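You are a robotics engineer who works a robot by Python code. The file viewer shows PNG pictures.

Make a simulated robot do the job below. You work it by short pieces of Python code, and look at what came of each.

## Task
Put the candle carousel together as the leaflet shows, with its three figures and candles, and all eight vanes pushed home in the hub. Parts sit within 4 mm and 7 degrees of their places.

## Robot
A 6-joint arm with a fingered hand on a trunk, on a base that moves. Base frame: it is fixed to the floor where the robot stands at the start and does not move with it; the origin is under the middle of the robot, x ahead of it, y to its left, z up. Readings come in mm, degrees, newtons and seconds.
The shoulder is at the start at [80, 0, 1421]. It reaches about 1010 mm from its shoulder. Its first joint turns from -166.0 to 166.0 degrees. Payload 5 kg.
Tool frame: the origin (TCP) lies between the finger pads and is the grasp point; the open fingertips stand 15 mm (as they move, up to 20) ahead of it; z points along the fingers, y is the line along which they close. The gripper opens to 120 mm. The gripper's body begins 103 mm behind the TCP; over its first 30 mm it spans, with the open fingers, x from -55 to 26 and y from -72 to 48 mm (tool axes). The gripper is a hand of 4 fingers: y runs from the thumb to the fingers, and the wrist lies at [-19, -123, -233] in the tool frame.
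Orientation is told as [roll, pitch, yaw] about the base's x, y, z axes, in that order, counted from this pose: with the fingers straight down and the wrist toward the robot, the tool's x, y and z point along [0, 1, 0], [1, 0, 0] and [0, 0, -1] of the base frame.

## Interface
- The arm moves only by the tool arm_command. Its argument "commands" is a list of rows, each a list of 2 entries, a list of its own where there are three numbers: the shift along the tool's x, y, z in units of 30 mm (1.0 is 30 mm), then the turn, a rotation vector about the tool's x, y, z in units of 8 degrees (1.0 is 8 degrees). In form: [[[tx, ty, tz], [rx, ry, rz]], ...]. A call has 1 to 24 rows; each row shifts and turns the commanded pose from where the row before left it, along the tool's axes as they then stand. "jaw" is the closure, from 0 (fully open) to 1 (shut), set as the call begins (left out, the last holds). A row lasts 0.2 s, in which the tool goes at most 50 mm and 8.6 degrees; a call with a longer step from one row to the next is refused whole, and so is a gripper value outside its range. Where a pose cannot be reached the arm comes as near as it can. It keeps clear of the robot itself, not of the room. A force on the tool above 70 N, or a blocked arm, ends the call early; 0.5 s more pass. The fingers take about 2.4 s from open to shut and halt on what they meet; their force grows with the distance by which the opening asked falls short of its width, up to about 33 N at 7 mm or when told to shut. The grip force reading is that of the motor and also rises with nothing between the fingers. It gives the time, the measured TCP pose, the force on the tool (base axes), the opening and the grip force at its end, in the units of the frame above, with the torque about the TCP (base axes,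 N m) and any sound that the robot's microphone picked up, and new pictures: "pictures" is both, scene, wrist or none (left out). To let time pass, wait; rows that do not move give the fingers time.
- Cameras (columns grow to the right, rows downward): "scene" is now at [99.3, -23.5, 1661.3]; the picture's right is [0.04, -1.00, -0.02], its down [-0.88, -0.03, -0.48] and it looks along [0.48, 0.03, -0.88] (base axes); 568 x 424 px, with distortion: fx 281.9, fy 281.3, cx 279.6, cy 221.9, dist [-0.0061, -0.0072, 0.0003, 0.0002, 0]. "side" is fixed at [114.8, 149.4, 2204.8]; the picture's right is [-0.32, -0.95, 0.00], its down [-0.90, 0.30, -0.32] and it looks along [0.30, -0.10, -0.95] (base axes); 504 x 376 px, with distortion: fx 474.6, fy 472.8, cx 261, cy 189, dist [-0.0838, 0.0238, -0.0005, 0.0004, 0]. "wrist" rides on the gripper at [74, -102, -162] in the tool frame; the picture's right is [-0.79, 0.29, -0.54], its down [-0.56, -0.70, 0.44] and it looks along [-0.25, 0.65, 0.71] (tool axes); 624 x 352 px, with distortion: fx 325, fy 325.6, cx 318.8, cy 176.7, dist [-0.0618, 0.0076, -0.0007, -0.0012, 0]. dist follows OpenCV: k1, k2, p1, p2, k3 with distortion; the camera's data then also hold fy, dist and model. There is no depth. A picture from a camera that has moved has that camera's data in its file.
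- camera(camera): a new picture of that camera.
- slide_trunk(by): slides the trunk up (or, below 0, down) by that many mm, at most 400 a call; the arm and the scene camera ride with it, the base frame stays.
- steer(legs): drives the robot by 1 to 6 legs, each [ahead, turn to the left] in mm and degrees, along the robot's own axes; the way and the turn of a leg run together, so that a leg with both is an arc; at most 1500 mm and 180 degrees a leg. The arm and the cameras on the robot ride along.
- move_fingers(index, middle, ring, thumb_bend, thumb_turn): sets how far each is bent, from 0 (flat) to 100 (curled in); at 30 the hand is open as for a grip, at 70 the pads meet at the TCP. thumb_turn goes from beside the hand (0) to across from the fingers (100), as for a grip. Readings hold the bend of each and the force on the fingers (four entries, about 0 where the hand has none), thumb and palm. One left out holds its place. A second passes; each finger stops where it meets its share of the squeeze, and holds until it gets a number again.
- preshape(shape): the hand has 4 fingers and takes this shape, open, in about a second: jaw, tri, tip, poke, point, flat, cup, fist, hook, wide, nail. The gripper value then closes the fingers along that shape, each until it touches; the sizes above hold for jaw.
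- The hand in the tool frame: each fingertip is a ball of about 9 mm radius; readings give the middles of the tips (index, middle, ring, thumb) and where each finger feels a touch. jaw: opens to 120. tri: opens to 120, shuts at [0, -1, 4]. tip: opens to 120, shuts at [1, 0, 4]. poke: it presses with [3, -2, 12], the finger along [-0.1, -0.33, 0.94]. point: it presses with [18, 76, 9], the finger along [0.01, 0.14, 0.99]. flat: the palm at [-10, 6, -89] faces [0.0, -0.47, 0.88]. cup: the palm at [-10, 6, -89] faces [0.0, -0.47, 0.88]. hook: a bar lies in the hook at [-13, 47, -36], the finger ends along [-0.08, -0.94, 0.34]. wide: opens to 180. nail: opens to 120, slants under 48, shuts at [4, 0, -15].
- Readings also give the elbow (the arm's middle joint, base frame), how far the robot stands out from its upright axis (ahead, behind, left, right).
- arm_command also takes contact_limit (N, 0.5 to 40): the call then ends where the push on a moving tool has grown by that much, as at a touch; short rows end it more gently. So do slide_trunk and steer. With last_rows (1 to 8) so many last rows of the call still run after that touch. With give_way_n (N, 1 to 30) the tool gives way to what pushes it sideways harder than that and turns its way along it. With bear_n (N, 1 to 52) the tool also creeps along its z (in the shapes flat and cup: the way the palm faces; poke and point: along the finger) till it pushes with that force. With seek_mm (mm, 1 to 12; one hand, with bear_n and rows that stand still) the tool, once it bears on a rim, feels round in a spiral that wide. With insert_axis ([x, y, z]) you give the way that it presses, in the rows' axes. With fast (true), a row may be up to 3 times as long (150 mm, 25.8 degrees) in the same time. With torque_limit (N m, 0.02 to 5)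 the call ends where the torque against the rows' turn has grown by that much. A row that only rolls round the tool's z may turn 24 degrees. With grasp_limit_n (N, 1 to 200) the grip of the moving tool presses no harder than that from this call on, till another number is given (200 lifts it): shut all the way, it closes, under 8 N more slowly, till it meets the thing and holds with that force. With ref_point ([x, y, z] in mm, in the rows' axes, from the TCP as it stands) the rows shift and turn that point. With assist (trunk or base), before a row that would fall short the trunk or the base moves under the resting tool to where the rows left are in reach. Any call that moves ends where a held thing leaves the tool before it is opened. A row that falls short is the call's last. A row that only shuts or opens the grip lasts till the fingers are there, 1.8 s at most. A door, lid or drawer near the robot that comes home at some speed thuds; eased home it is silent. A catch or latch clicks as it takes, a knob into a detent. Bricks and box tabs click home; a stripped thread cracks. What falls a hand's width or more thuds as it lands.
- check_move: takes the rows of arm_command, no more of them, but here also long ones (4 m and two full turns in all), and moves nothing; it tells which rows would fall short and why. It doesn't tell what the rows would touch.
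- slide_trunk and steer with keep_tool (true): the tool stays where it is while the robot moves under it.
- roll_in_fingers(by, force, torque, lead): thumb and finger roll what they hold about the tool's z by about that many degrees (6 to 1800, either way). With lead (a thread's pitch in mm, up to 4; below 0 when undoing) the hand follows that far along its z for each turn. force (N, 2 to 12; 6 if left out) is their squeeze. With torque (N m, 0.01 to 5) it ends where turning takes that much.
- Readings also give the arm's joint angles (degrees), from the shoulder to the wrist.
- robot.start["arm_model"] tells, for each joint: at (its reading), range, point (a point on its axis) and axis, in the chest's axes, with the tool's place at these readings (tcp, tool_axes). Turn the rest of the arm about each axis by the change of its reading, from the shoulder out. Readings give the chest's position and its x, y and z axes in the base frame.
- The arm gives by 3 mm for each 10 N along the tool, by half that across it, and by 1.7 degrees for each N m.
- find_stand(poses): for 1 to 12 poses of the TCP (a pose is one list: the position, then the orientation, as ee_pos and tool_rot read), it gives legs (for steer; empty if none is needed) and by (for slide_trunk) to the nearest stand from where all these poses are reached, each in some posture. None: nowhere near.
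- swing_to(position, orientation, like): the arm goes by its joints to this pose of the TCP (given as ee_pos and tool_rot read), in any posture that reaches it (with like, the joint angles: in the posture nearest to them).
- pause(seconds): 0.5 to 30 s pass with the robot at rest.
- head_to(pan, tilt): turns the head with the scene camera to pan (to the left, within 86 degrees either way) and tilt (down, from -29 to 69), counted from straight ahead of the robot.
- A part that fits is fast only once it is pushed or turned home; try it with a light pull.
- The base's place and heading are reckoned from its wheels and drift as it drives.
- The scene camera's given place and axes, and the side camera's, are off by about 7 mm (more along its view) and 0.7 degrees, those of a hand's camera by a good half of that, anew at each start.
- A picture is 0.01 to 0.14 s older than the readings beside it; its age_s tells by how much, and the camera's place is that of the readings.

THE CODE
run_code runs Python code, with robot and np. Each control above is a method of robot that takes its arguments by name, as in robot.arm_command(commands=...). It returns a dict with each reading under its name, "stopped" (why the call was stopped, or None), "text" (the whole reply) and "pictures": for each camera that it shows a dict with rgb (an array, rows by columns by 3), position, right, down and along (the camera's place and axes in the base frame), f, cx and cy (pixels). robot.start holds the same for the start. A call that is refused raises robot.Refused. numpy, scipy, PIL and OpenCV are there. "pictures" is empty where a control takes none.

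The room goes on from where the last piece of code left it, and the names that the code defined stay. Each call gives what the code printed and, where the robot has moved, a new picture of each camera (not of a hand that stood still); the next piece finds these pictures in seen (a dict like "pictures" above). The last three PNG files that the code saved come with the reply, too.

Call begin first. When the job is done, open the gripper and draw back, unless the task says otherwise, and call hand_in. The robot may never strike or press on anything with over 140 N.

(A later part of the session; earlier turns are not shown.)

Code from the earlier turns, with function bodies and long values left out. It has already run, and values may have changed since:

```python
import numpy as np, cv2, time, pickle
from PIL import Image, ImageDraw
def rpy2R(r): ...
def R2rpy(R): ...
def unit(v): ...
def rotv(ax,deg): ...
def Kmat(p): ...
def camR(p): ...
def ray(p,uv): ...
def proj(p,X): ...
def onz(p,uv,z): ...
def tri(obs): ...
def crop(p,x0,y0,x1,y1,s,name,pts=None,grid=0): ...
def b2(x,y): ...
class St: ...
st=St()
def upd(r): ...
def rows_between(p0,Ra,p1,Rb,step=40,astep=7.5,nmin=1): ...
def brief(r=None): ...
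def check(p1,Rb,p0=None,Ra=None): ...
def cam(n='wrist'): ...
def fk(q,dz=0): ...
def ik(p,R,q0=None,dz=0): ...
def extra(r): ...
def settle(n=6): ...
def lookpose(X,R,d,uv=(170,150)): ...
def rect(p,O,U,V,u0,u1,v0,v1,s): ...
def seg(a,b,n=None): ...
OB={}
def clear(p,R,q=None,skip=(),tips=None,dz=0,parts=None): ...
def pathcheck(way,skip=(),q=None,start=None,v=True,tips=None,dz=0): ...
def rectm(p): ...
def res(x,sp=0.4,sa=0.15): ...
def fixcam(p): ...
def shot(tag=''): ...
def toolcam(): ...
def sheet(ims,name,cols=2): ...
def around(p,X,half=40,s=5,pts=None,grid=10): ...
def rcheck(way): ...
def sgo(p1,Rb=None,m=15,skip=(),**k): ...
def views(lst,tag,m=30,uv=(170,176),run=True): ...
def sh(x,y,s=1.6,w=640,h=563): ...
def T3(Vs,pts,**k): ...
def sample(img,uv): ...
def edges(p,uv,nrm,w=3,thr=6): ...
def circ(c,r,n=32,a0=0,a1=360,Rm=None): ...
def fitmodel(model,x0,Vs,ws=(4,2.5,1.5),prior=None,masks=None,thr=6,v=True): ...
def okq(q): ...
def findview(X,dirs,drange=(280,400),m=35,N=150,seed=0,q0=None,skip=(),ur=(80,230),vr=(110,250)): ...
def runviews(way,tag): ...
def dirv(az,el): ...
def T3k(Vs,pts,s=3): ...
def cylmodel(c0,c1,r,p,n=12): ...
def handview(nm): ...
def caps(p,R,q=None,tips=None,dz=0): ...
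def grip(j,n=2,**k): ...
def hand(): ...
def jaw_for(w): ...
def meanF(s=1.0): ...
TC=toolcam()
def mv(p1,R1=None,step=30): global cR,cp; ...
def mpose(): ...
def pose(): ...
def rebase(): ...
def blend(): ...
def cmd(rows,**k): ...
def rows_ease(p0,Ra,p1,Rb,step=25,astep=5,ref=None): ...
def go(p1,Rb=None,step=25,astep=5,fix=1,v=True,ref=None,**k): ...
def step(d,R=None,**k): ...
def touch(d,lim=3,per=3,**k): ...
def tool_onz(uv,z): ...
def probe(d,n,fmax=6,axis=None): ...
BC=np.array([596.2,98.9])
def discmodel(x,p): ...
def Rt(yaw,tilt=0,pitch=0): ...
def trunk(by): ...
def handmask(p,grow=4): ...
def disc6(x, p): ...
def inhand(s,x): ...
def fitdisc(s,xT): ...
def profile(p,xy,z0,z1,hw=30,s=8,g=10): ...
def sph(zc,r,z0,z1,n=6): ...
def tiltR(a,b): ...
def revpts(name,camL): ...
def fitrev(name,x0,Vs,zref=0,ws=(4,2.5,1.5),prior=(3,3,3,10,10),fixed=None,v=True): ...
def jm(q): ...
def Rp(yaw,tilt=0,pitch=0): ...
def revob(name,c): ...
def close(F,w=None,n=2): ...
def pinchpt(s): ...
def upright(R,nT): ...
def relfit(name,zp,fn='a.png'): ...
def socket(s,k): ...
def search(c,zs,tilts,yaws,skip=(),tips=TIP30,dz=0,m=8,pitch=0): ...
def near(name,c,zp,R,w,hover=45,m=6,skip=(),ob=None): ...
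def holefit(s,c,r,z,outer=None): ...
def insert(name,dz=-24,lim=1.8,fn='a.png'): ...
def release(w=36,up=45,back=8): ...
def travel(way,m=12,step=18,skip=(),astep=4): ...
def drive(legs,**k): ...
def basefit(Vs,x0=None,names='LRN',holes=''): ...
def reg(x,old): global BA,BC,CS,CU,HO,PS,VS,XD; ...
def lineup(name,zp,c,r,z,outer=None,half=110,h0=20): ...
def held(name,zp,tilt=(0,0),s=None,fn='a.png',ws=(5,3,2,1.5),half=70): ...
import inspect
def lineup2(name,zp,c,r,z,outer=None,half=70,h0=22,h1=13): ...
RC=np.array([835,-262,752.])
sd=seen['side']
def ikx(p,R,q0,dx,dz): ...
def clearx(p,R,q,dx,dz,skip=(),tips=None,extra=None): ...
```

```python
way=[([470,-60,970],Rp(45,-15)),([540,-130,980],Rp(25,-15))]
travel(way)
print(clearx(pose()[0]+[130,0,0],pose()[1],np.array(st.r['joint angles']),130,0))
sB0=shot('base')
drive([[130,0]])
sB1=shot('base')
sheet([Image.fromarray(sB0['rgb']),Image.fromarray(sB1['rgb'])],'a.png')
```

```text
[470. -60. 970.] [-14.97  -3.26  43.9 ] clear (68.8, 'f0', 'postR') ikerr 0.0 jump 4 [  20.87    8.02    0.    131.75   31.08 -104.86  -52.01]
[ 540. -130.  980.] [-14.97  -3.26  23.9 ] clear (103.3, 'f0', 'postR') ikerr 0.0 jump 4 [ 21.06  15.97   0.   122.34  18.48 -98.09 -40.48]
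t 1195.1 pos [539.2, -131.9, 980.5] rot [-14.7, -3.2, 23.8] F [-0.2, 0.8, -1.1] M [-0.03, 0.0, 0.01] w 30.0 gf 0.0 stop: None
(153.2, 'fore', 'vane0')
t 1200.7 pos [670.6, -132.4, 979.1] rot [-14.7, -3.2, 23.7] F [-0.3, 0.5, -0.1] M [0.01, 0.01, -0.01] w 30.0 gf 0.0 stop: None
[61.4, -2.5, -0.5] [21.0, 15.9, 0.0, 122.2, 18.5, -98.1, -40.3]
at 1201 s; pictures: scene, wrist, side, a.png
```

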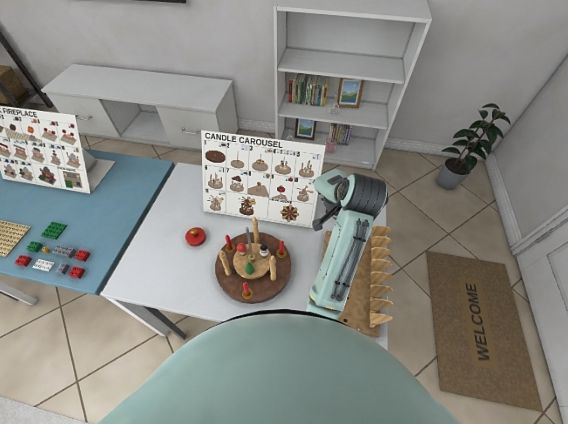

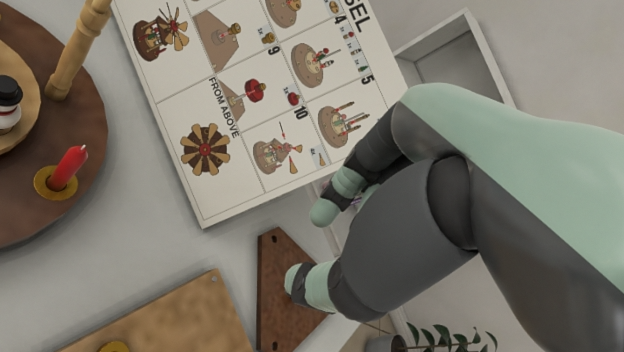

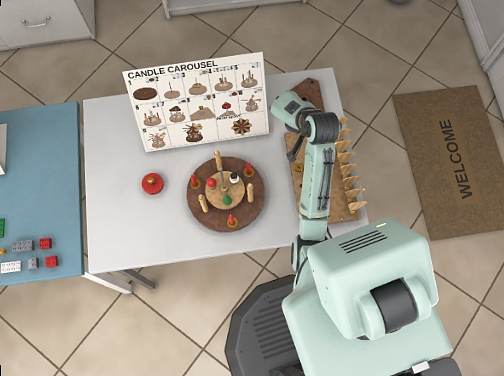

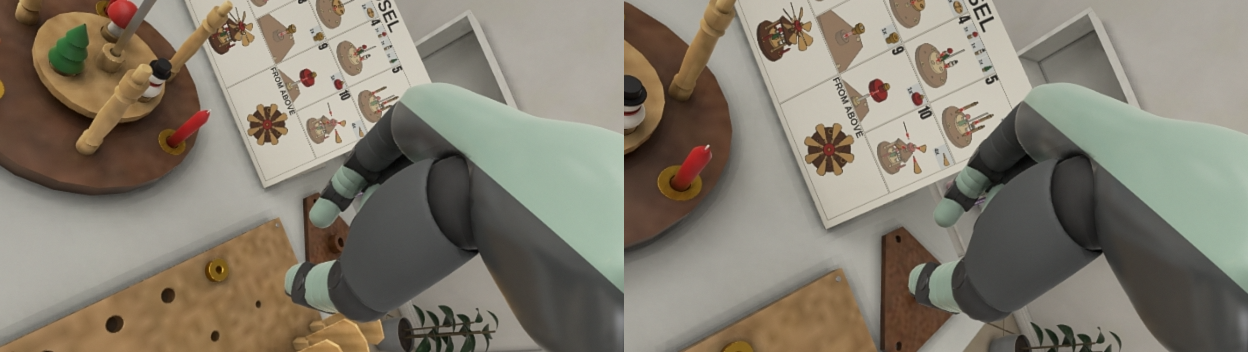

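```python
way=findview(RC,[dirv(-30,70),dirv(-75,55),dirv(-10,45),dirv(-50,38)],drange=(250,330),m=35,N=250,ur=(120,220),vr=(140,220))
```

```text
view [ 0.3  -0.17 -0.94] [ 780.08 -341.13  866.67] [ -6.23   2.31 -32.98] (30.3, 'th', 'vane7') [ 26.55  34.96   0.    72.19  -8.65 -72.58   4.03]
view [ 0.15 -0.55 -0.82] [ 825.36 -292.38  851.84] [-30.25   3.68 -23.86] (47.2, 'cam', 'leaf') [ 13.71  40.02   0.    57.23 -32.17 -66.96   3.49]
view [ 0.7  -0.12 -0.71] [ 816.47 -323.08  834.91] [-17.36 -17.73  10.47] (44.9, 'palm', 'vane7') [ 32.45  27.13   0.    70.28  31.26 -47.22 -57.25]
view [ 0.51 -0.6  -0.62] [ 809.88 -268.29  834.38] [-34.77  -8.55  -3.75] (45.1, 'th', 'vane7') [ 14.8   22.61   0.    77.84 -24.29 -48.62 -13.45]
at 1201 s; pictures: scene, wrist, side
```

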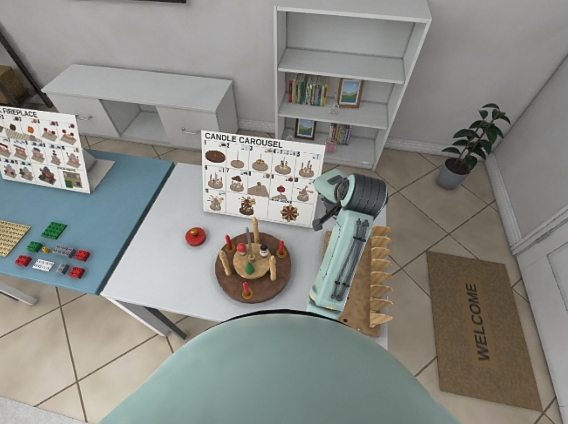

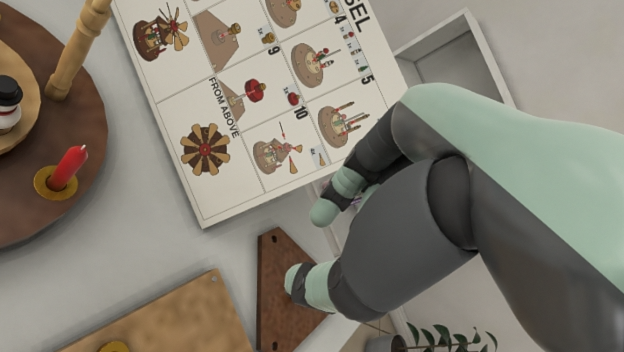

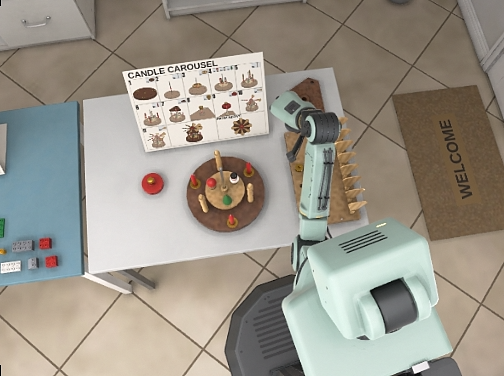

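```python
p1,R1=way[0]
travel([(p1+[10,10,110],R1)],m=25)
sv=shot('roof0')
RF=[]
way[0]=(p1+[10,5,12],R1)
for p,R in way:
    sgo(p,R,m=28,fix=0,v=False,step=18,astep=4);RF.append(shot('roof'))
sheet([Image.fromarray(s['rgb']).resize((936,528),Image.BICUBIC) for s in RF],'a.png')
crop(sv,0,0,624,352,2,'b.png',pts=proj(sv,np.vstack([OB['vane7'],OB['vane6'],OB['roof']])))
```

```text
[ 790.08 -331.13  976.67] [ -6.23   2.31 -32.98] clear (93.6, 'th', 'vane7') ikerr 0.0 jump 7 [ 25.32  40.72   0.    80.87  -8.96 -87.03   2.91]
t 1205.2 pos [789.3, -329.9, 975.0] rot [-6.3, 2.2, -33.0] F [-0.1, 0.5, 0.0] M [-0.01, 0.02, -0.01] w 30.0 gf 0.0 stop: None
at 1220 s; pictures: scene, wrist, side, a.png, b.png
```

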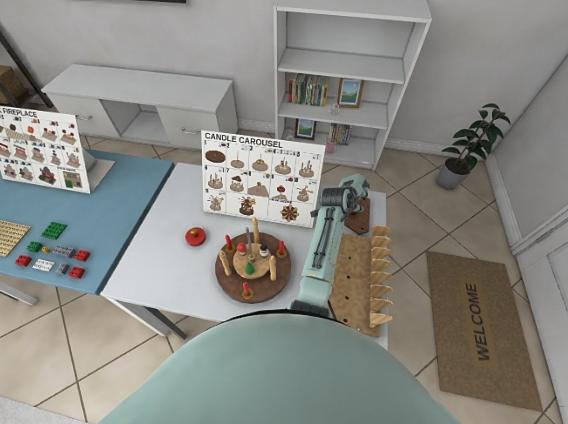

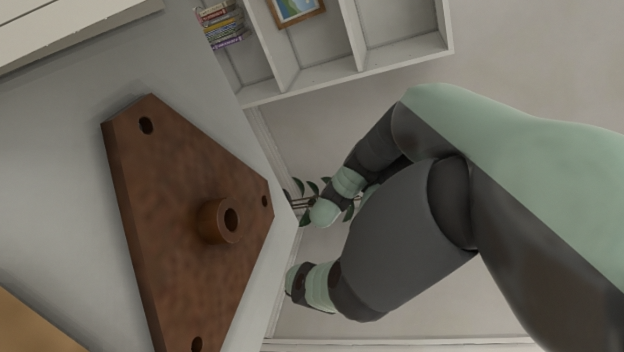

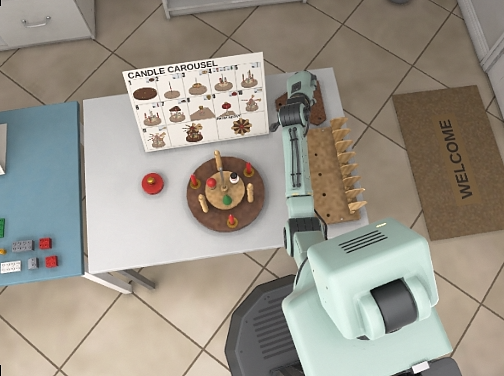

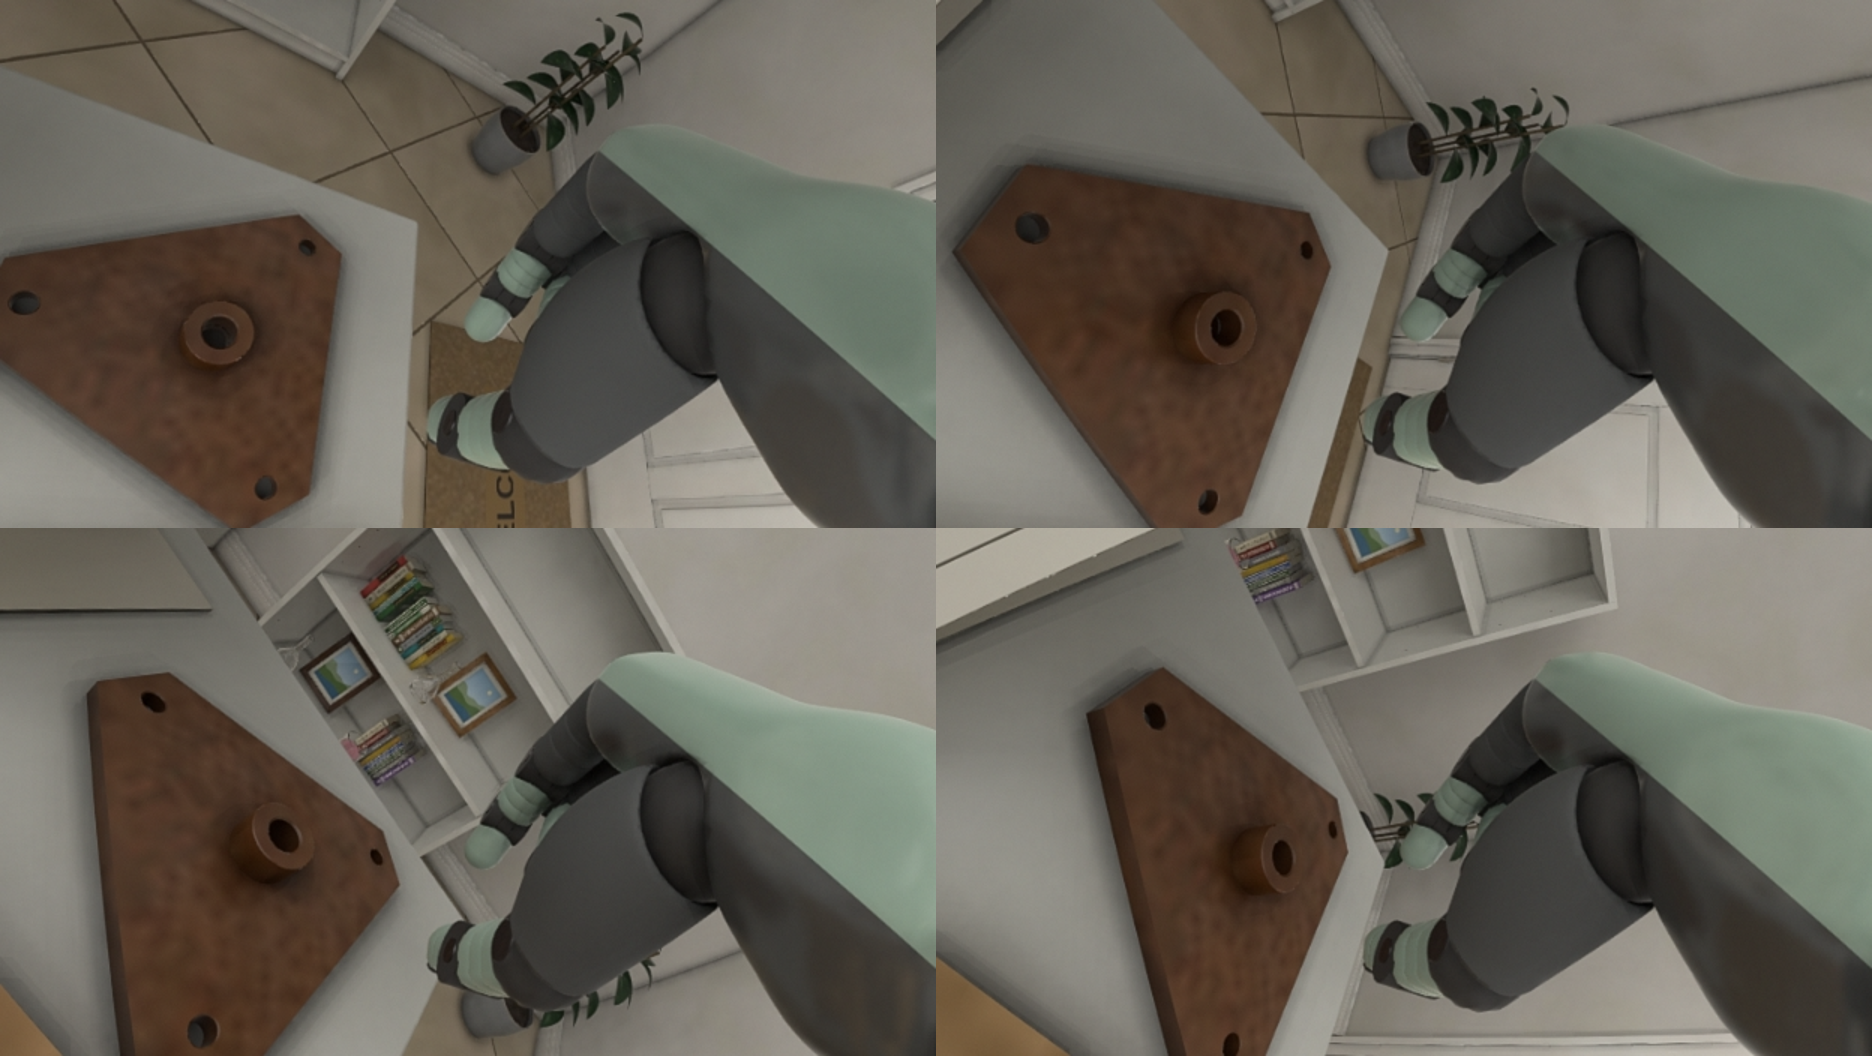

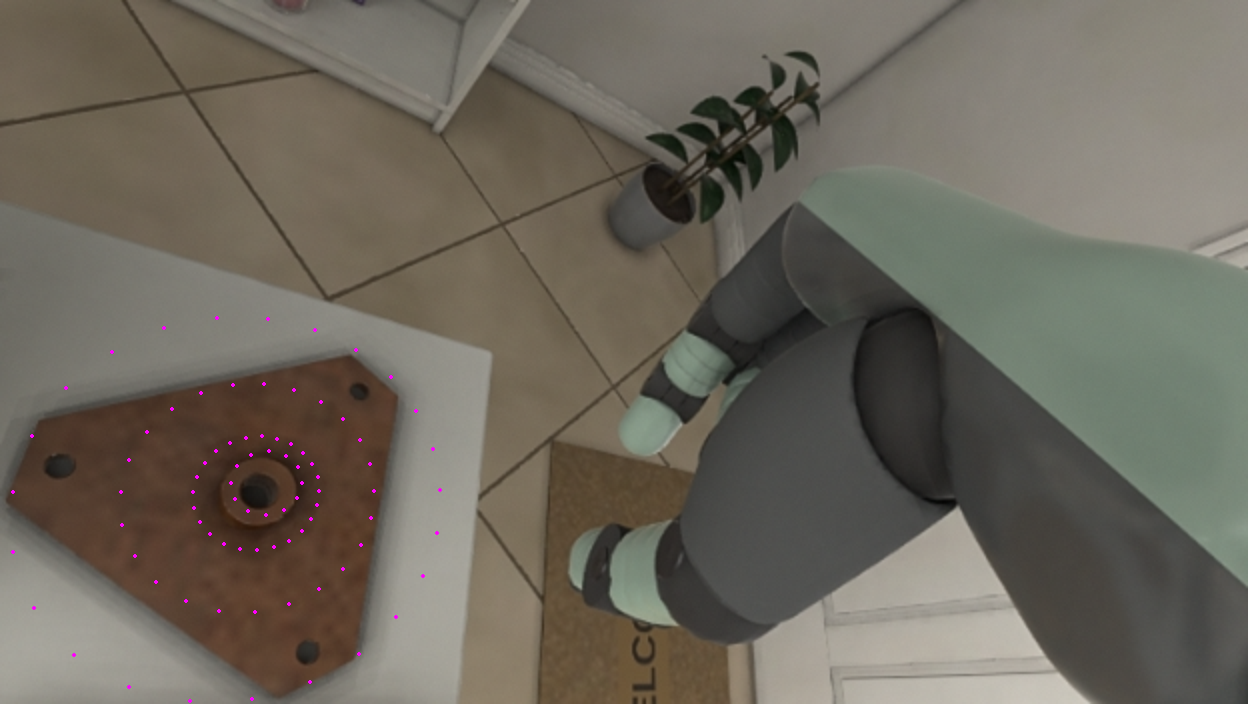

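```python
P4=lambda k,u,v:(RF[k],((u-(k%2)*936+.5)/1.5-.5,(v-(k//2)*528+.5)/1.5-.5))
hA=tri([P4(0,23,302),P4(1,1032,228),P4(2,153,702),P4(3,1155,715)])
hB=tri([P4(0,307,247),P4(1,1306,250),P4(2,377,857),P4(3,1333,830)])
hC=tri([P4(0,265,488),P4(1,1208,502),P4(2,202,1032)])
bs=tri([P4(0,218,332),P4(1,1226,327),P4(2,284,835),P4(3,1282,858)])
for a in (hA,hB,hC,bs): print(a)
cen=(hA[0]+hB[0]+hC[0])/3;print(cen,[np.degrees(np.arctan2(*(h[0]-cen)[1::-1])) for h in (hA,hB,hC)],[np.linalg.norm(h[0]-cen) for h in (hA,hB,hC)])
for a in (tri([P4(0,300,215),P4(1,1310,213),P4(2,383,831),P4(3,1337,798)]),tri([P4(0,341,254),P4(1,1330,266),P4(2,399,883),P4(3,1347,852)]),tri([P4(2,87,693),P4(3,1087,713)])):
    print(a,np.linalg.norm((a[0]-cen)[:2]),np.degrees(np.arctan2(*(a[0]-cen)[1::-1])))
```

```text
(array([ 847.79, -177.35,  749.31]), array([0.87, 0.44, 0.07, 0.86]))
(array([ 896.2 , -315.7 ,  749.06]), array([0.78, 1.  , 0.46, 0.52]))
(array([ 752.18, -288.69,  748.43]), array([0.32, 0.26, 0.24]))
(array([ 832.14, -260.23,  766.64]), array([0.71, 0.53, 0.39, 0.09]))
[ 832.06 -260.58  748.93] [np.float64(79.29774368499729), np.float64(-40.671529181359574), np.float64(-160.61233388427726)] [np.float64(84.70164076227795), np.float64(84.57363237458092), np.float64(84.67806340816287)]
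(array([ 919.48, -310.74,  749.31]), array([1.57, 0.34, 0.24, 1.05])) 100.79036630968453 -29.844162090216347
(array([ 894.51, -338.59,  749.24]), array([1.42, 0.63, 0.72, 0.35])) 99.92540315944582 -51.32009429931881
(array([ 832.49, -160.04,  739.6 ]), array([0.17, 0.17])) 100.53923730473853 89.75041689587907
at 1220 s; pictures: none, as the robot has not moved
```

```python
def line(a,b,n,m=.08):
    a=np.array(a,float);b=np.array(b,float);t=np.linspace(m,1-m,n)[:,None];return a+t*(b-a),np.repeat(unit(b-a)[None],n,0)
def roofpts(g,camL):
    # frame: origin at centre of plate top; g = hole dist, hole r, corner R, corner half angle, boss r, boss h, bore r, thickness
    hd,hr,cR,ca,br,bh,ir,th=g;M=[]
    P=[cR*np.array([np.cos(a),np.sin(a),0]) for k in range(3) for a in np.radians([120*k-ca,120*k+ca])]
    for i in range(6):
        a,b=P[i],P[(i+1)%6];n=np.cross(b-a,[0,0,1]);facing=(camL-a)@n>0
        M.append(line(a-[0,0,th*facing],b-[0,0,th*facing],6 if i%2==0 else 24))
    for k in range(3):
        a=np.radians(120*k);M.append(circ([hd*np.cos(a),hd*np.sin(a),0],hr,14))
    M+=[circ([0,0,bh],br,24),circ([0,0,bh],ir,14)]
    return np.vstack([a[0] for a in M]),np.vstack([a[1] for a in M])
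def rR(x): return tiltR(x[4],x[5])@rotv([0,0,1],x[3])
G0=np.array([84.5,5.6,100.4,10.6,16,18,8.5,9.])
xr0=np.array([832.1,-260.4,749,79.3,0,0])
CL={id(p):rR(xr0).T@(p['position']-xr0[:3]) for p in RF+[sv]}
def rm(x,p):
    X,T=roofpts(x[4:],CL[id(p)]);Rm=rotv([0,0,1],x[3]);return X@Rm.T+x[:3],T@Rm.T
xx_=fitmodel(rm,np.r_[xr0[:4],G0],RF+[sv],ws=(3,2,1.5),thr=4)
sheet([crop(s,0,40,300,352,3,None,pts=proj(s,rm(xx_,s)[0])) for s in RF],'a.png')
```

```text
fit [ 832.37 -260.33  749.01   79.34   84.48    5.61  100.77   11.     17.07   17.79    8.53    8.96] med [0.78, 0.36, 0.22, 0.23, 0.36]
at 1220 s; pictures: a.png
```

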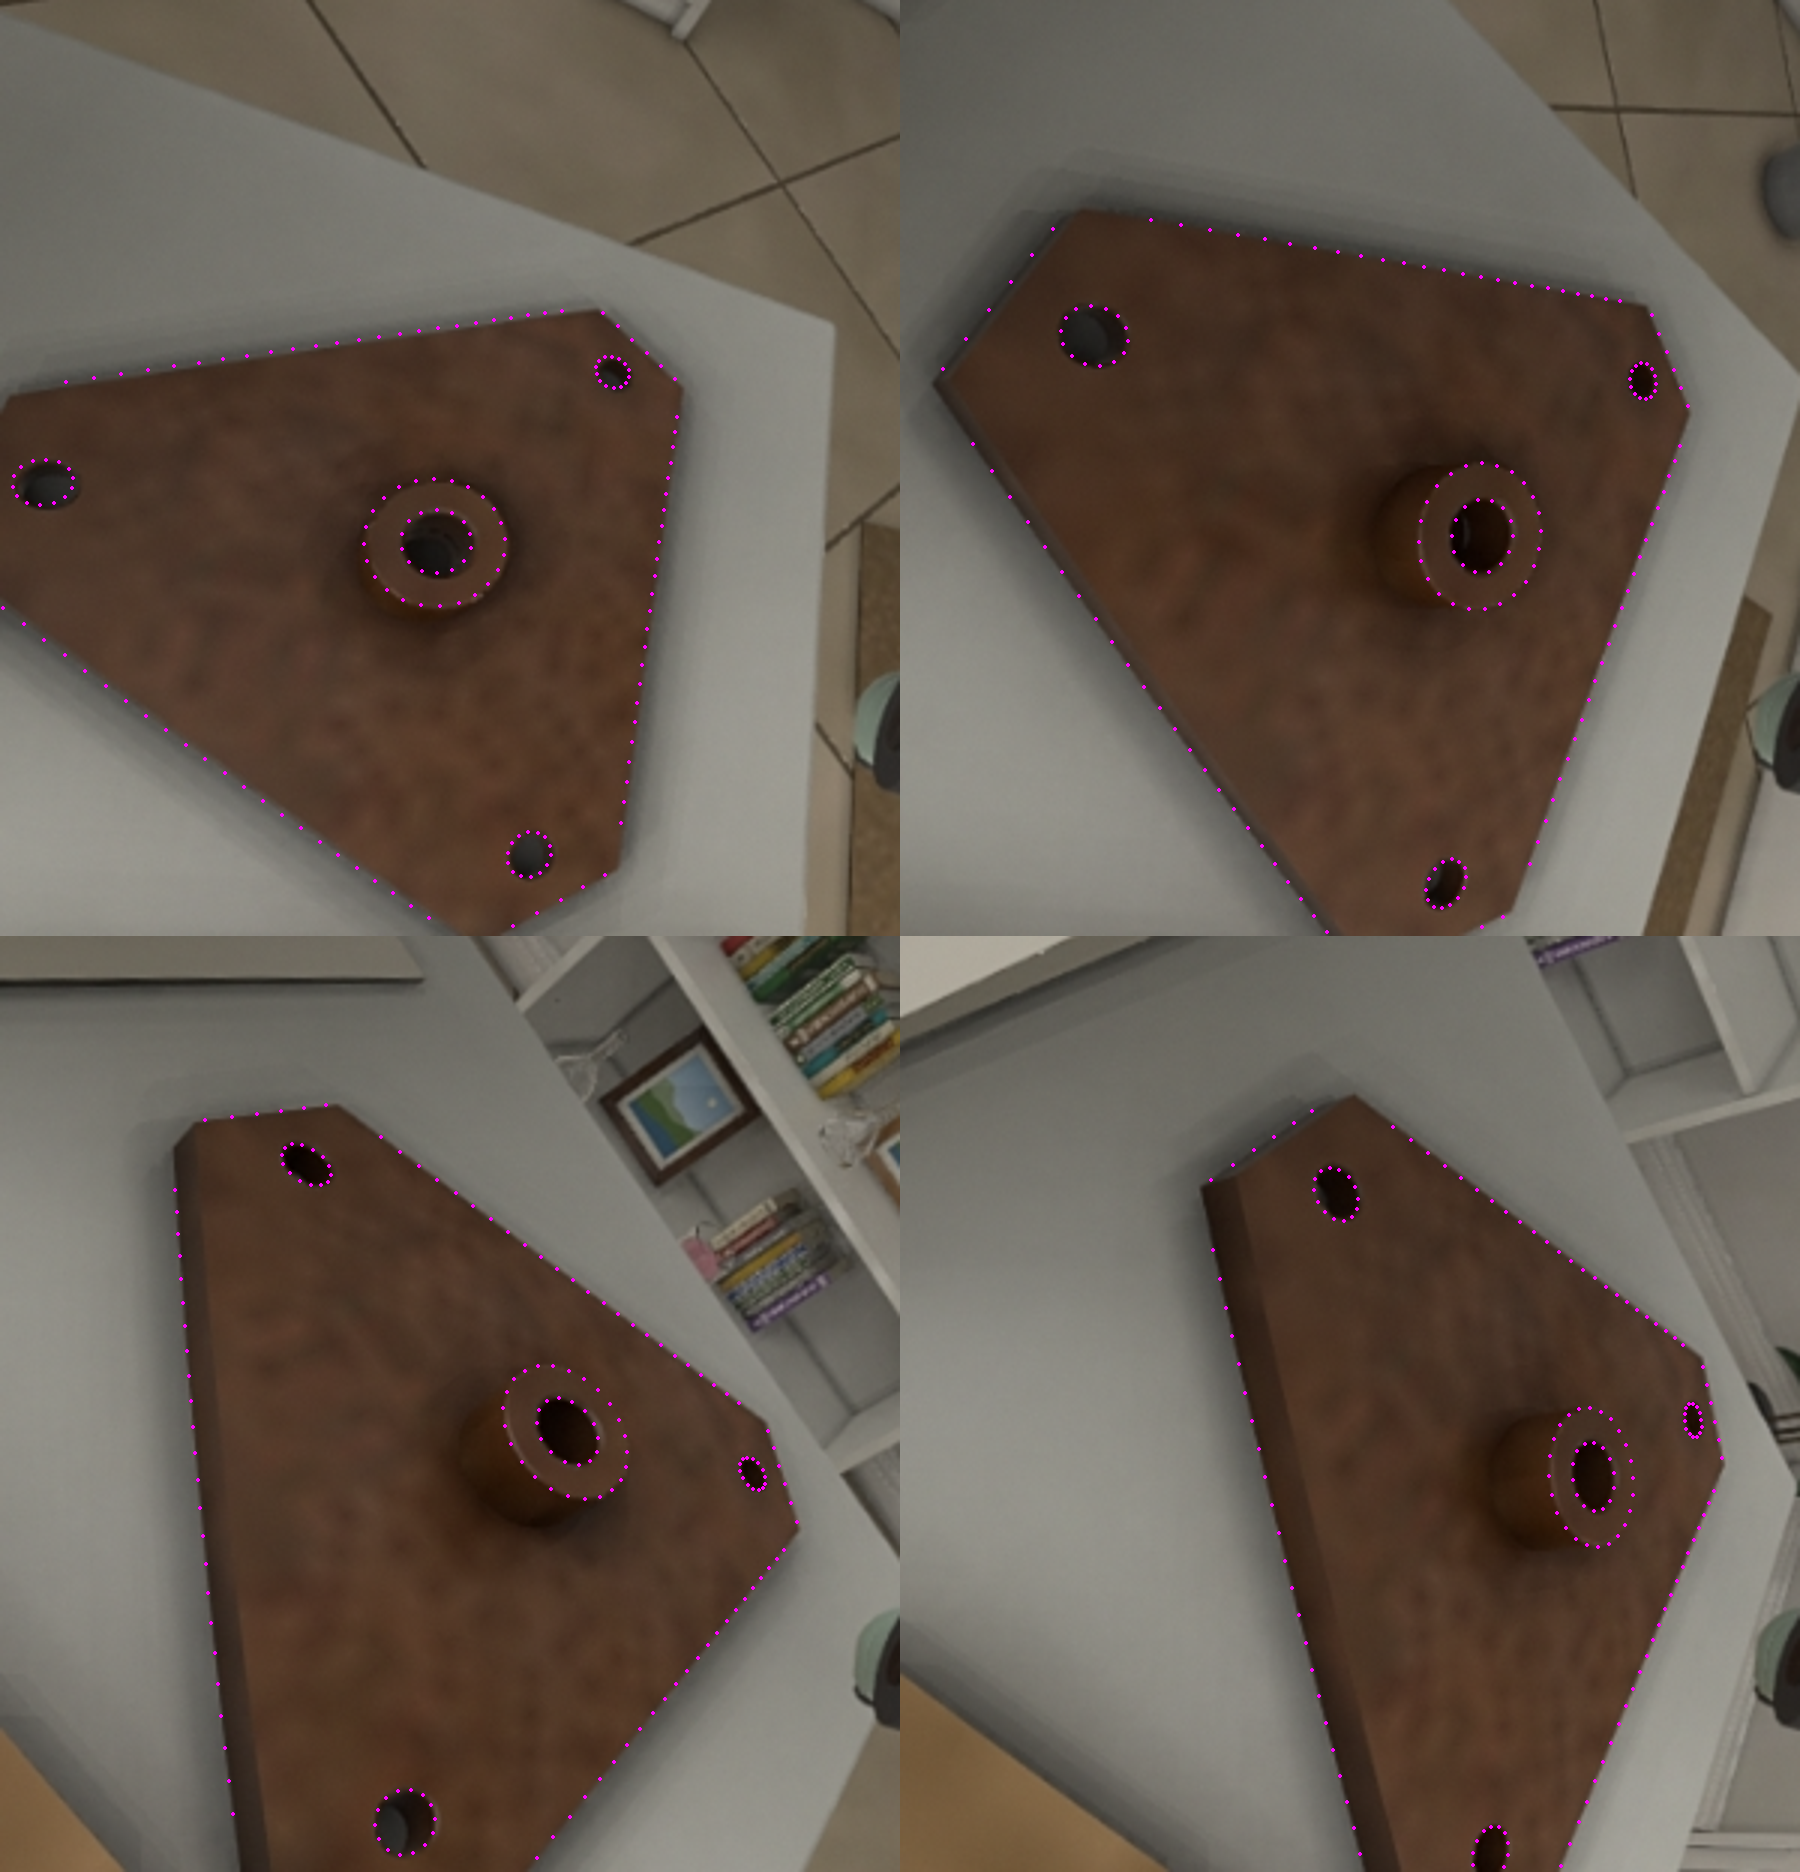

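```python
RG_=np.array([84,5.6,100.2,11.0,17.0,17.7,8.5,8.9]);XR=np.array([832.3,-260.3,749.8,79.34,0,0])
def roofob(x):
    X,_=roofpts(RG_,np.array([0,0,300.]));X=np.vstack([X,X*[.6,.6,1],X*[.3,.3,1]]);return X@rR(x).T+x[:3]
OB['roof']=roofob(XR)
Rg=Rt(-16,0)
travel([([832,-260,870],Rg)],m=25)
upd(robot.preshape(shape='tri'));hand()
for w in (60,45,30):
    grip(jaw_for(w))
```

```text
[ 832. -260.  870.] [  0.   0. -16.] clear (61.6, 'th', 'roof') ikerr 0.0 jump 6 [ 23.19  35.83   0.    70.29   5.01 -68.9   -7.71]
t 1223.7 pos [831.2, -258.4, 869.9] rot [-0.1, 0.2, -16.0] F [-0.3, -0.6, -0.6] M [-0.01, -0.01, 0.01] w 30.0 gf 0.0 stop: None
  w 110.9 gf 0.1 ff [0.1, 0.0, 0.0, 0.0, 0.0, 0.0] tips [[11.8, 62.1, 5.4], [-11.8, 62.5, 5.5], [-33.0, -8.3, -66.3], [-0.6, -68.2, 3.4]] 
  w 59.2 gf 0.1 ff [0.0, 0.0, 0.1, 0.0, 0.0, 0.0] tips [[11.2, 39.0, 4.4], [-11.8, 39.2, 4.8], [-33.4, -8.5, -64.7], [0.5, -39.7, 3.6]] 
  w 45.7 gf 0.1 ff [0.1, 0.0, 0.1, 0.0, 0.0, 0.0] tips [[10.8, 31.5, 4.1], [-12.2, 32.3, 4.8], [-33.3, -8.4, -64.5], [-0.3, -33.7, 2.7]] 
  w 29.6 gf 0.0 ff [0.0, 0.0, 0.0, 0.1, 0.0, 0.1] tips [[11.3, 24.2, 4.9], [-11.0, 24.5, 5.0], [-32.5, -7.9, -64.7], [0.0, -25.4, 4.4]]
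at 1231 s; pictures: scene, wrist, side
```

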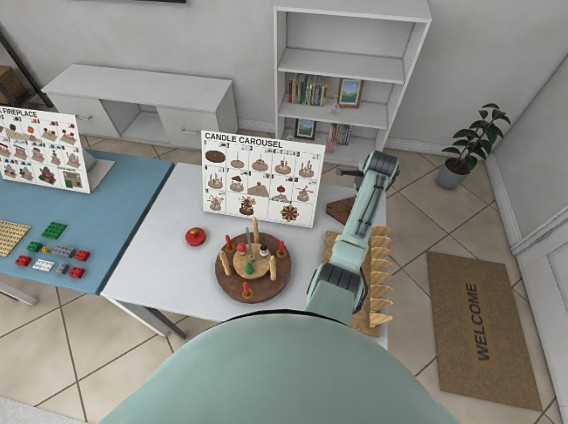

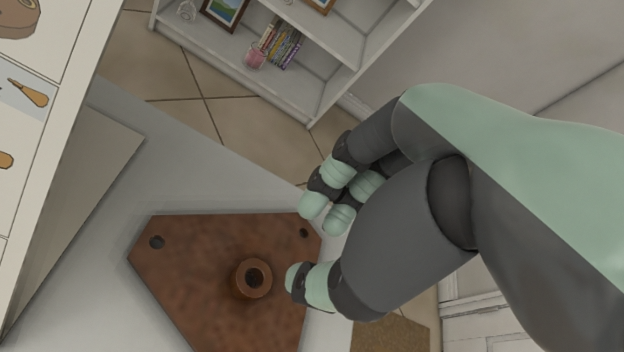

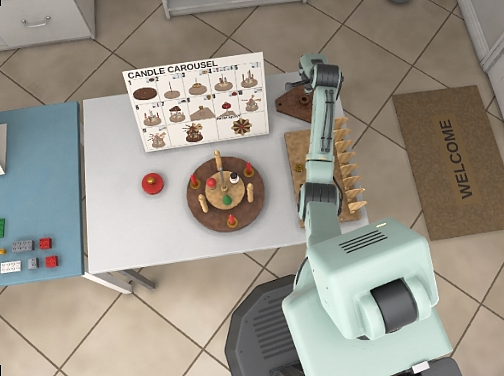

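```python
def roofmodel(x0,Vs,mask=True):
    L={}
    for p in Vs:
        X,T=roofpts(RG_,rR(x0).T@(p['position']-x0[:3]));L[id(p)]=(X,T)
    def m(x,p):
        X,T=L[id(p)];Rm=rR(x);return X@Rm.T+x[:3],T@Rm.T
    return m
def handm(s,grow=3):
    # green/grey hand pixels: polygon round the thumb plus discs round the finger segments
    M=np.ones((352,624),np.uint8)
    t=s['tips'];P=lambda v:proj(TC,np.array(v,float))
    cv2.fillPoly(M,[np.int32([[385,95],[410,75],[624,110],[624,352],[500,352],[470,265],[380,330],[335,318],[325,270],[350,215],[395,160]])],0)
    for i,b in ((0,(11,55,-40)),(1,(-11,55,-40)),(3,(0,-45,-35))):
        a=t[i];b=np.array(b,float);b[1]=(t[i][1]*.3+50) if i<3 else t[i][1]*.5-35
        if i==1 and t[1][2]<-30: continue
        for u in np.linspace(0,1,12):
            X=a+(b-a)*u;r=(10+5*u)*325/((X-TC['position'])@TC['along'])+grow
            cv2.circle(M,tuple(int(v) for v in P(X)),int(r),0,-1)
    return M
def fitroof(x0,Vs,prior=(5,5,5,5,3,3),ws=(4,2.5,1.5)):
    m=roofmodel(np.array(x0,float),Vs);x=fitmodel(m,x0,Vs,ws=ws,prior=prior,masks=handm(Vs[-1]),thr=4)
    return x,(lambda p:m(x,p)[0])
grip(jaw_for(52))
OB.pop('roof')
sgo(np.r_[XR[:2],810]-Rg@[0,.9,0],Rg,m=20,skip=('table',))
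s=shot('roof');x,mm=fitroof(XR,[s],prior=(5,5,.3,3,.1,.1))
crop(s,60,60,420,352,3,'a.png',pts=proj(s,mm(s)))
```

```text
w 49.9 gf 0.0 ff [0.0, 0.0, 0.1, 0.0, 0.0, 0.0] tips [[10.8, 34.1, 4.9], [-11.1, 35.0, 5.2], [-32.5, -7.9, -64.7], [-0.4, -36.4, 4.6]] 
t 1236.6 pos [831.6, -260.8, 812.5] rot [-0.1, 0.2, -16.0] F [0.0, 0.2, -0.8] M [0.0, -0.02, -0.01] w 49.8 gf 0.0 stop: None
fit [ 832.26 -260.65  750.41   79.52   -0.04   -0.15] med [0.17]
at 1237 s; pictures: scene, wrist, side, a.png
```

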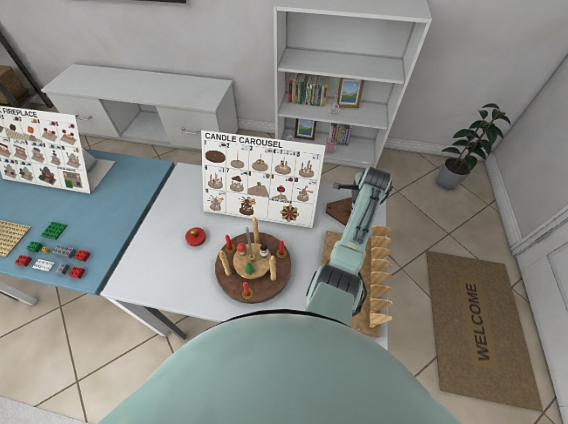

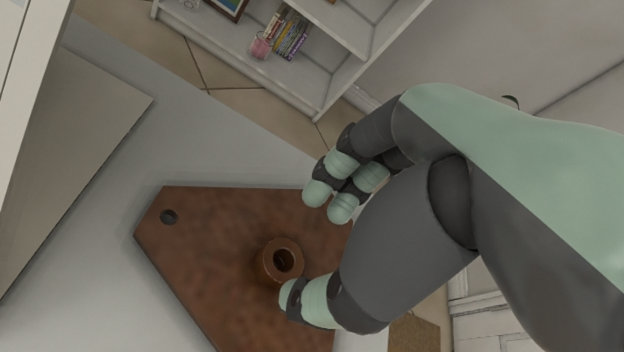

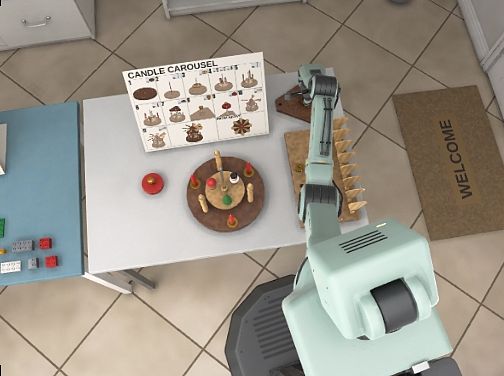

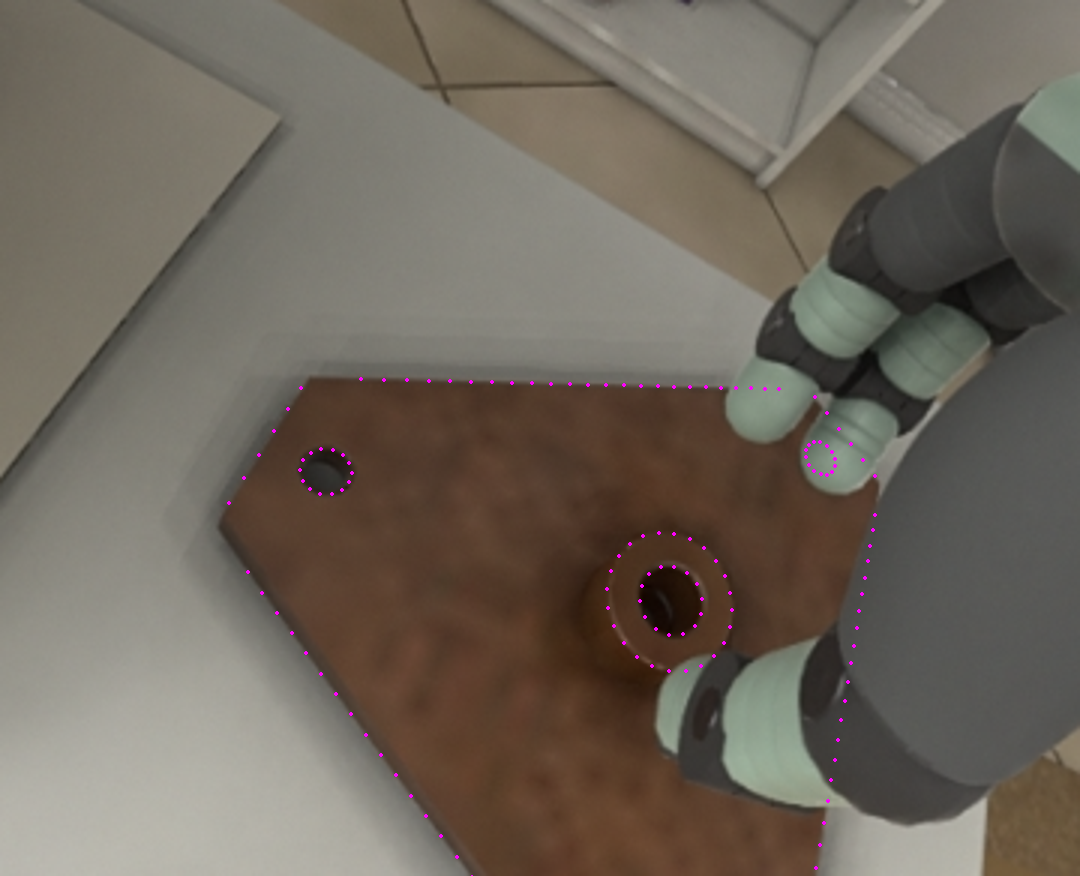

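```python
XR[:4]=(XR[:4]+x[:4])/2
pg=np.r_[XR[:2],765]-Rg@[0,.9,0]
pathcheck([(pg,Rg)],skip=('table',))
sgo(pg+[0,0,10],Rg,m=20,skip=('table',),step=8)
touch([0,0,-16],lim=2,per=1);hand()
step([0,0,2.2])
s=shot('roof');x,mm=fitroof(XR,[s],prior=(5,5,.3,3,.1,.1))
print(s['tR'].T@(x[:3]-s['tp']))
crop(s,60,60,420,352,3,'a.png',pts=proj(s,mm(s)))
```

```text
[ 831.42 -260.23  765.  ] [  0.   0. -16.] clear (44.5, 'wrist', 'vane7') ikerr 0.0 jump 5 [ 23.19  35.62   0.    53.02   5.97 -51.49  -9.63]
t 1240.8 pos [829.5, -259.9, 774.1] rot [0.0, -0.1, -16.0] F [0.7, 0.1, 0.4] M [-0.02, 0.04, 0.0] w 49.8 gf 0.1 stop: None
   >> stopped in row 12: the force on the tool changed by as much as was asked; the commanded pose now lies on the row's line, as far along as the tool got
t 1243.6 pos [831.3, -260.0, 765.6] rot [0.0, -0.1, -16.0] F [0.4, 0.1, 0.7] M [-0.02, -0.02, 0.02] w 50.2 gf 0.0 stop: stopped in row 12: the force on the tool changed by as much as was asked; the commanded pose now lies on the row's line, as far along as the tool got
   moved [ 2.52  1.12 -9.2 ] meanF [-0.15 -0.11  0.55]
  w 50.2 gf 0.1 ff [0.0, 0.0, 0.0, 0.0, 0.3, 0.1] tips [[10.8, 34.1, 4.9], [-11.1, 35.0, 5.2], [-32.5, -7.9, -64.7], [-0.4, -36.4, 4.6]] [None, None, None, [3.8, -40.9, 14.7]]
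t 1245.7 pos [832.6, -258.5, 767.0] rot [0.0, -0.1, -16.0] F [0.9, -0.3, 0.5] M [-0.02, -0.01, -0.01] w 50.2 gf 0.1 stop: None
fit [ 832.8  -260.3   749.61   79.41   -0.04   -0.29] med [0.15]
[-1.48  0.34 17.29]
at 1246 s; pictures: scene, wrist, side, a.png
```

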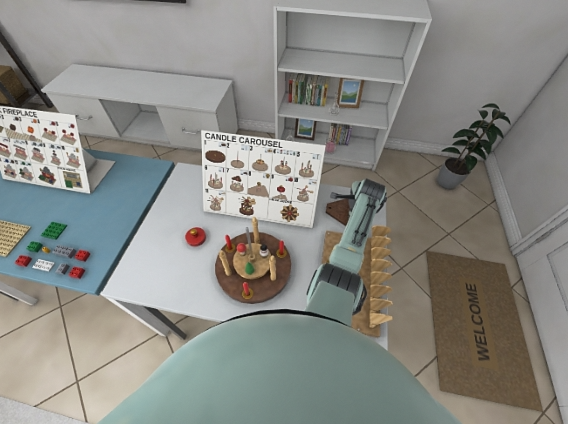

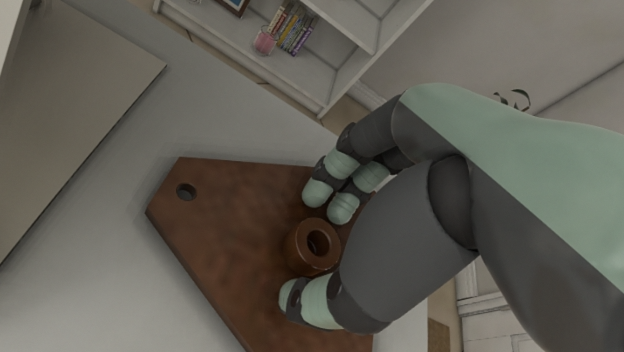

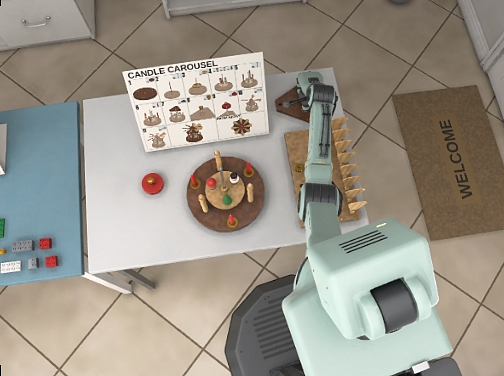

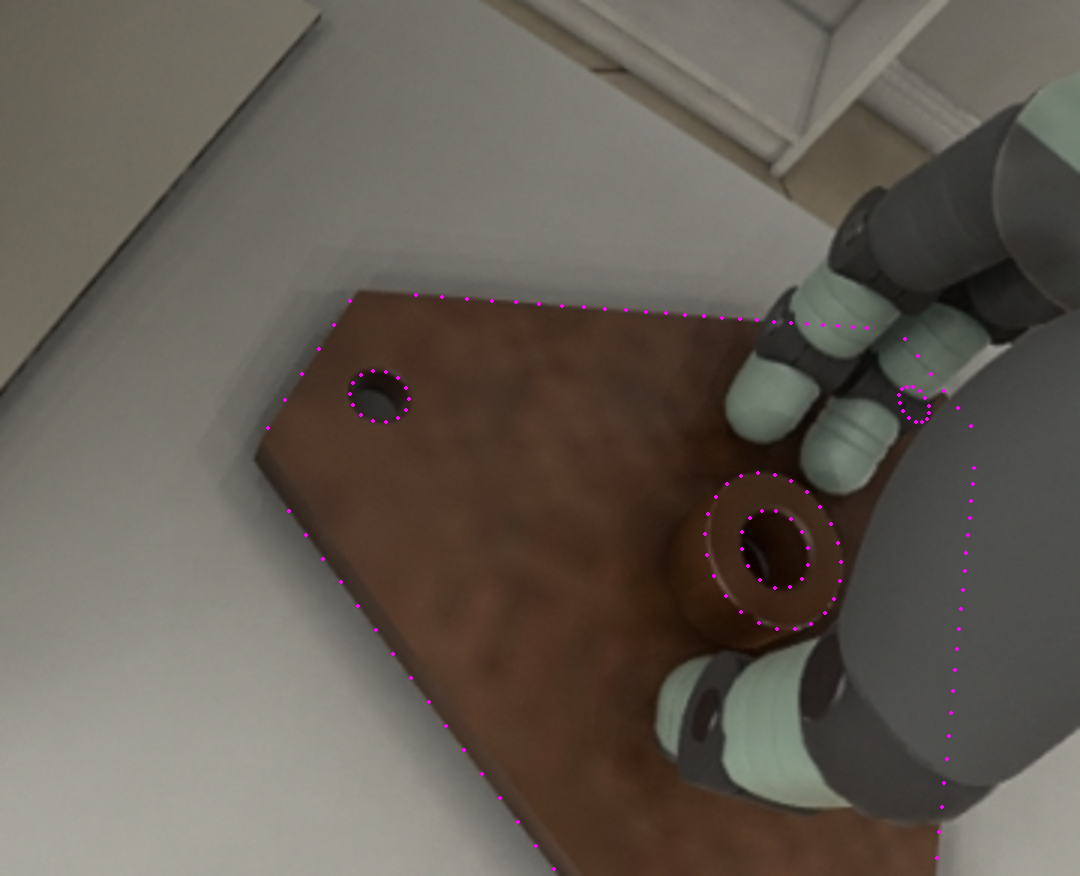

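```python
step(Rg@[-1.2,-0.4,0.7])
close(12,w=40)
F0=meanF();print(F0)
s=shot('roof');x,mm=fitroof(XR,[s],prior=(5,5,.3,3,.3,.3))
touch([0,0,14],lim=6,per=1.5);hand()
s=shot('roof');x2,mm=fitroof(x+[0,0,14,0,0,0],[s],prior=(3,3,2,3,3,3))
print(s['tR'].T@(x2[:3]-s['tp']))
crop(s,60,60,420,352,3,'a.png',pts=proj(s,mm(s)))
```

```text
t 1246.8 pos [831.3, -261.5, 766.7] rot [0.0, -0.1, -16.0] F [0.3, -0.3, 0.3] M [0.0, -0.02, -0.01] w 50.2 gf 0.1 stop: None
  w 40.6 gf 0.0 ff [0.1, 0.0, 0.0, 0.0, 0.0, 0.0] tips [[11.2, 29.4, 4.8], [-10.8, 28.9, 4.4], [-32.5, -7.9, -64.7], [-0.2, -30.3, 2.9]] 
  w 26.6 gf 8.3 ff [3.3, 4.1, 0.0, 0.0, 6.7, 0.0] tips [[11.1, 21.0, 4.8], [-11.1, 20.7, 5.4], [-33.4, -5.3, -76.8], [0.0, -24.3, 2.7]] [[7.5, 14.2, 5.3], [-8.5, 14.1, 5.6], None, [-0.7, -16.3, 3.6]]
  w 26.6 gf 8.8 ff [3.2, 4.1, 0.1, 0.0, 6.8, 0.1] tips [[11.1, 21.0, 4.8], [-11.1, 20.7, 5.4], [-32.8, -5.0, -78.6], [0.0, -24.3, 2.7]] [[7.9, 13.8, 4.6], [-9.6, 13.7, 5.5], None, [-1.2, -16.5, 2.7]]
[-0.2   0.07 -0.1 ]
fit [ 830.86 -260.88  750.16   79.08    0.01   -0.4 ] med [0.13]
t 1255.9 pos [830.5, -259.4, 781.1] rot [0.0, -0.1, -16.0] F [-0.3, 0.0, -1.2] M [0.03, 0.01, 0.05] w 25.3 gf 11.6 stop: None
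   moved [-0.76  1.3  14.4 ] meanF [ 0.03  0.09 -1.4 ]
  w 25.3 gf 12.5 ff [4.9, 5.5, 0.1, 0.0, 10.3, 0.1] tips [[11.2, 20.7, 5.1], [-12.5, 21.1, 4.9], [-32.8, -5.0, -78.6], [-0.7, -22.9, 2.5]] [[8.4, 14.0, 5.4], [-9.6, 14.5, 5.0], None, [-2.3, -16.4, 3.0]]
fit [ 831.5  -259.58  764.11   78.84   -0.63   -0.17] med [0.16]
[ 0.11  0.26 16.64]
at 1257 s; pictures: scene, wrist, side, a.png
```

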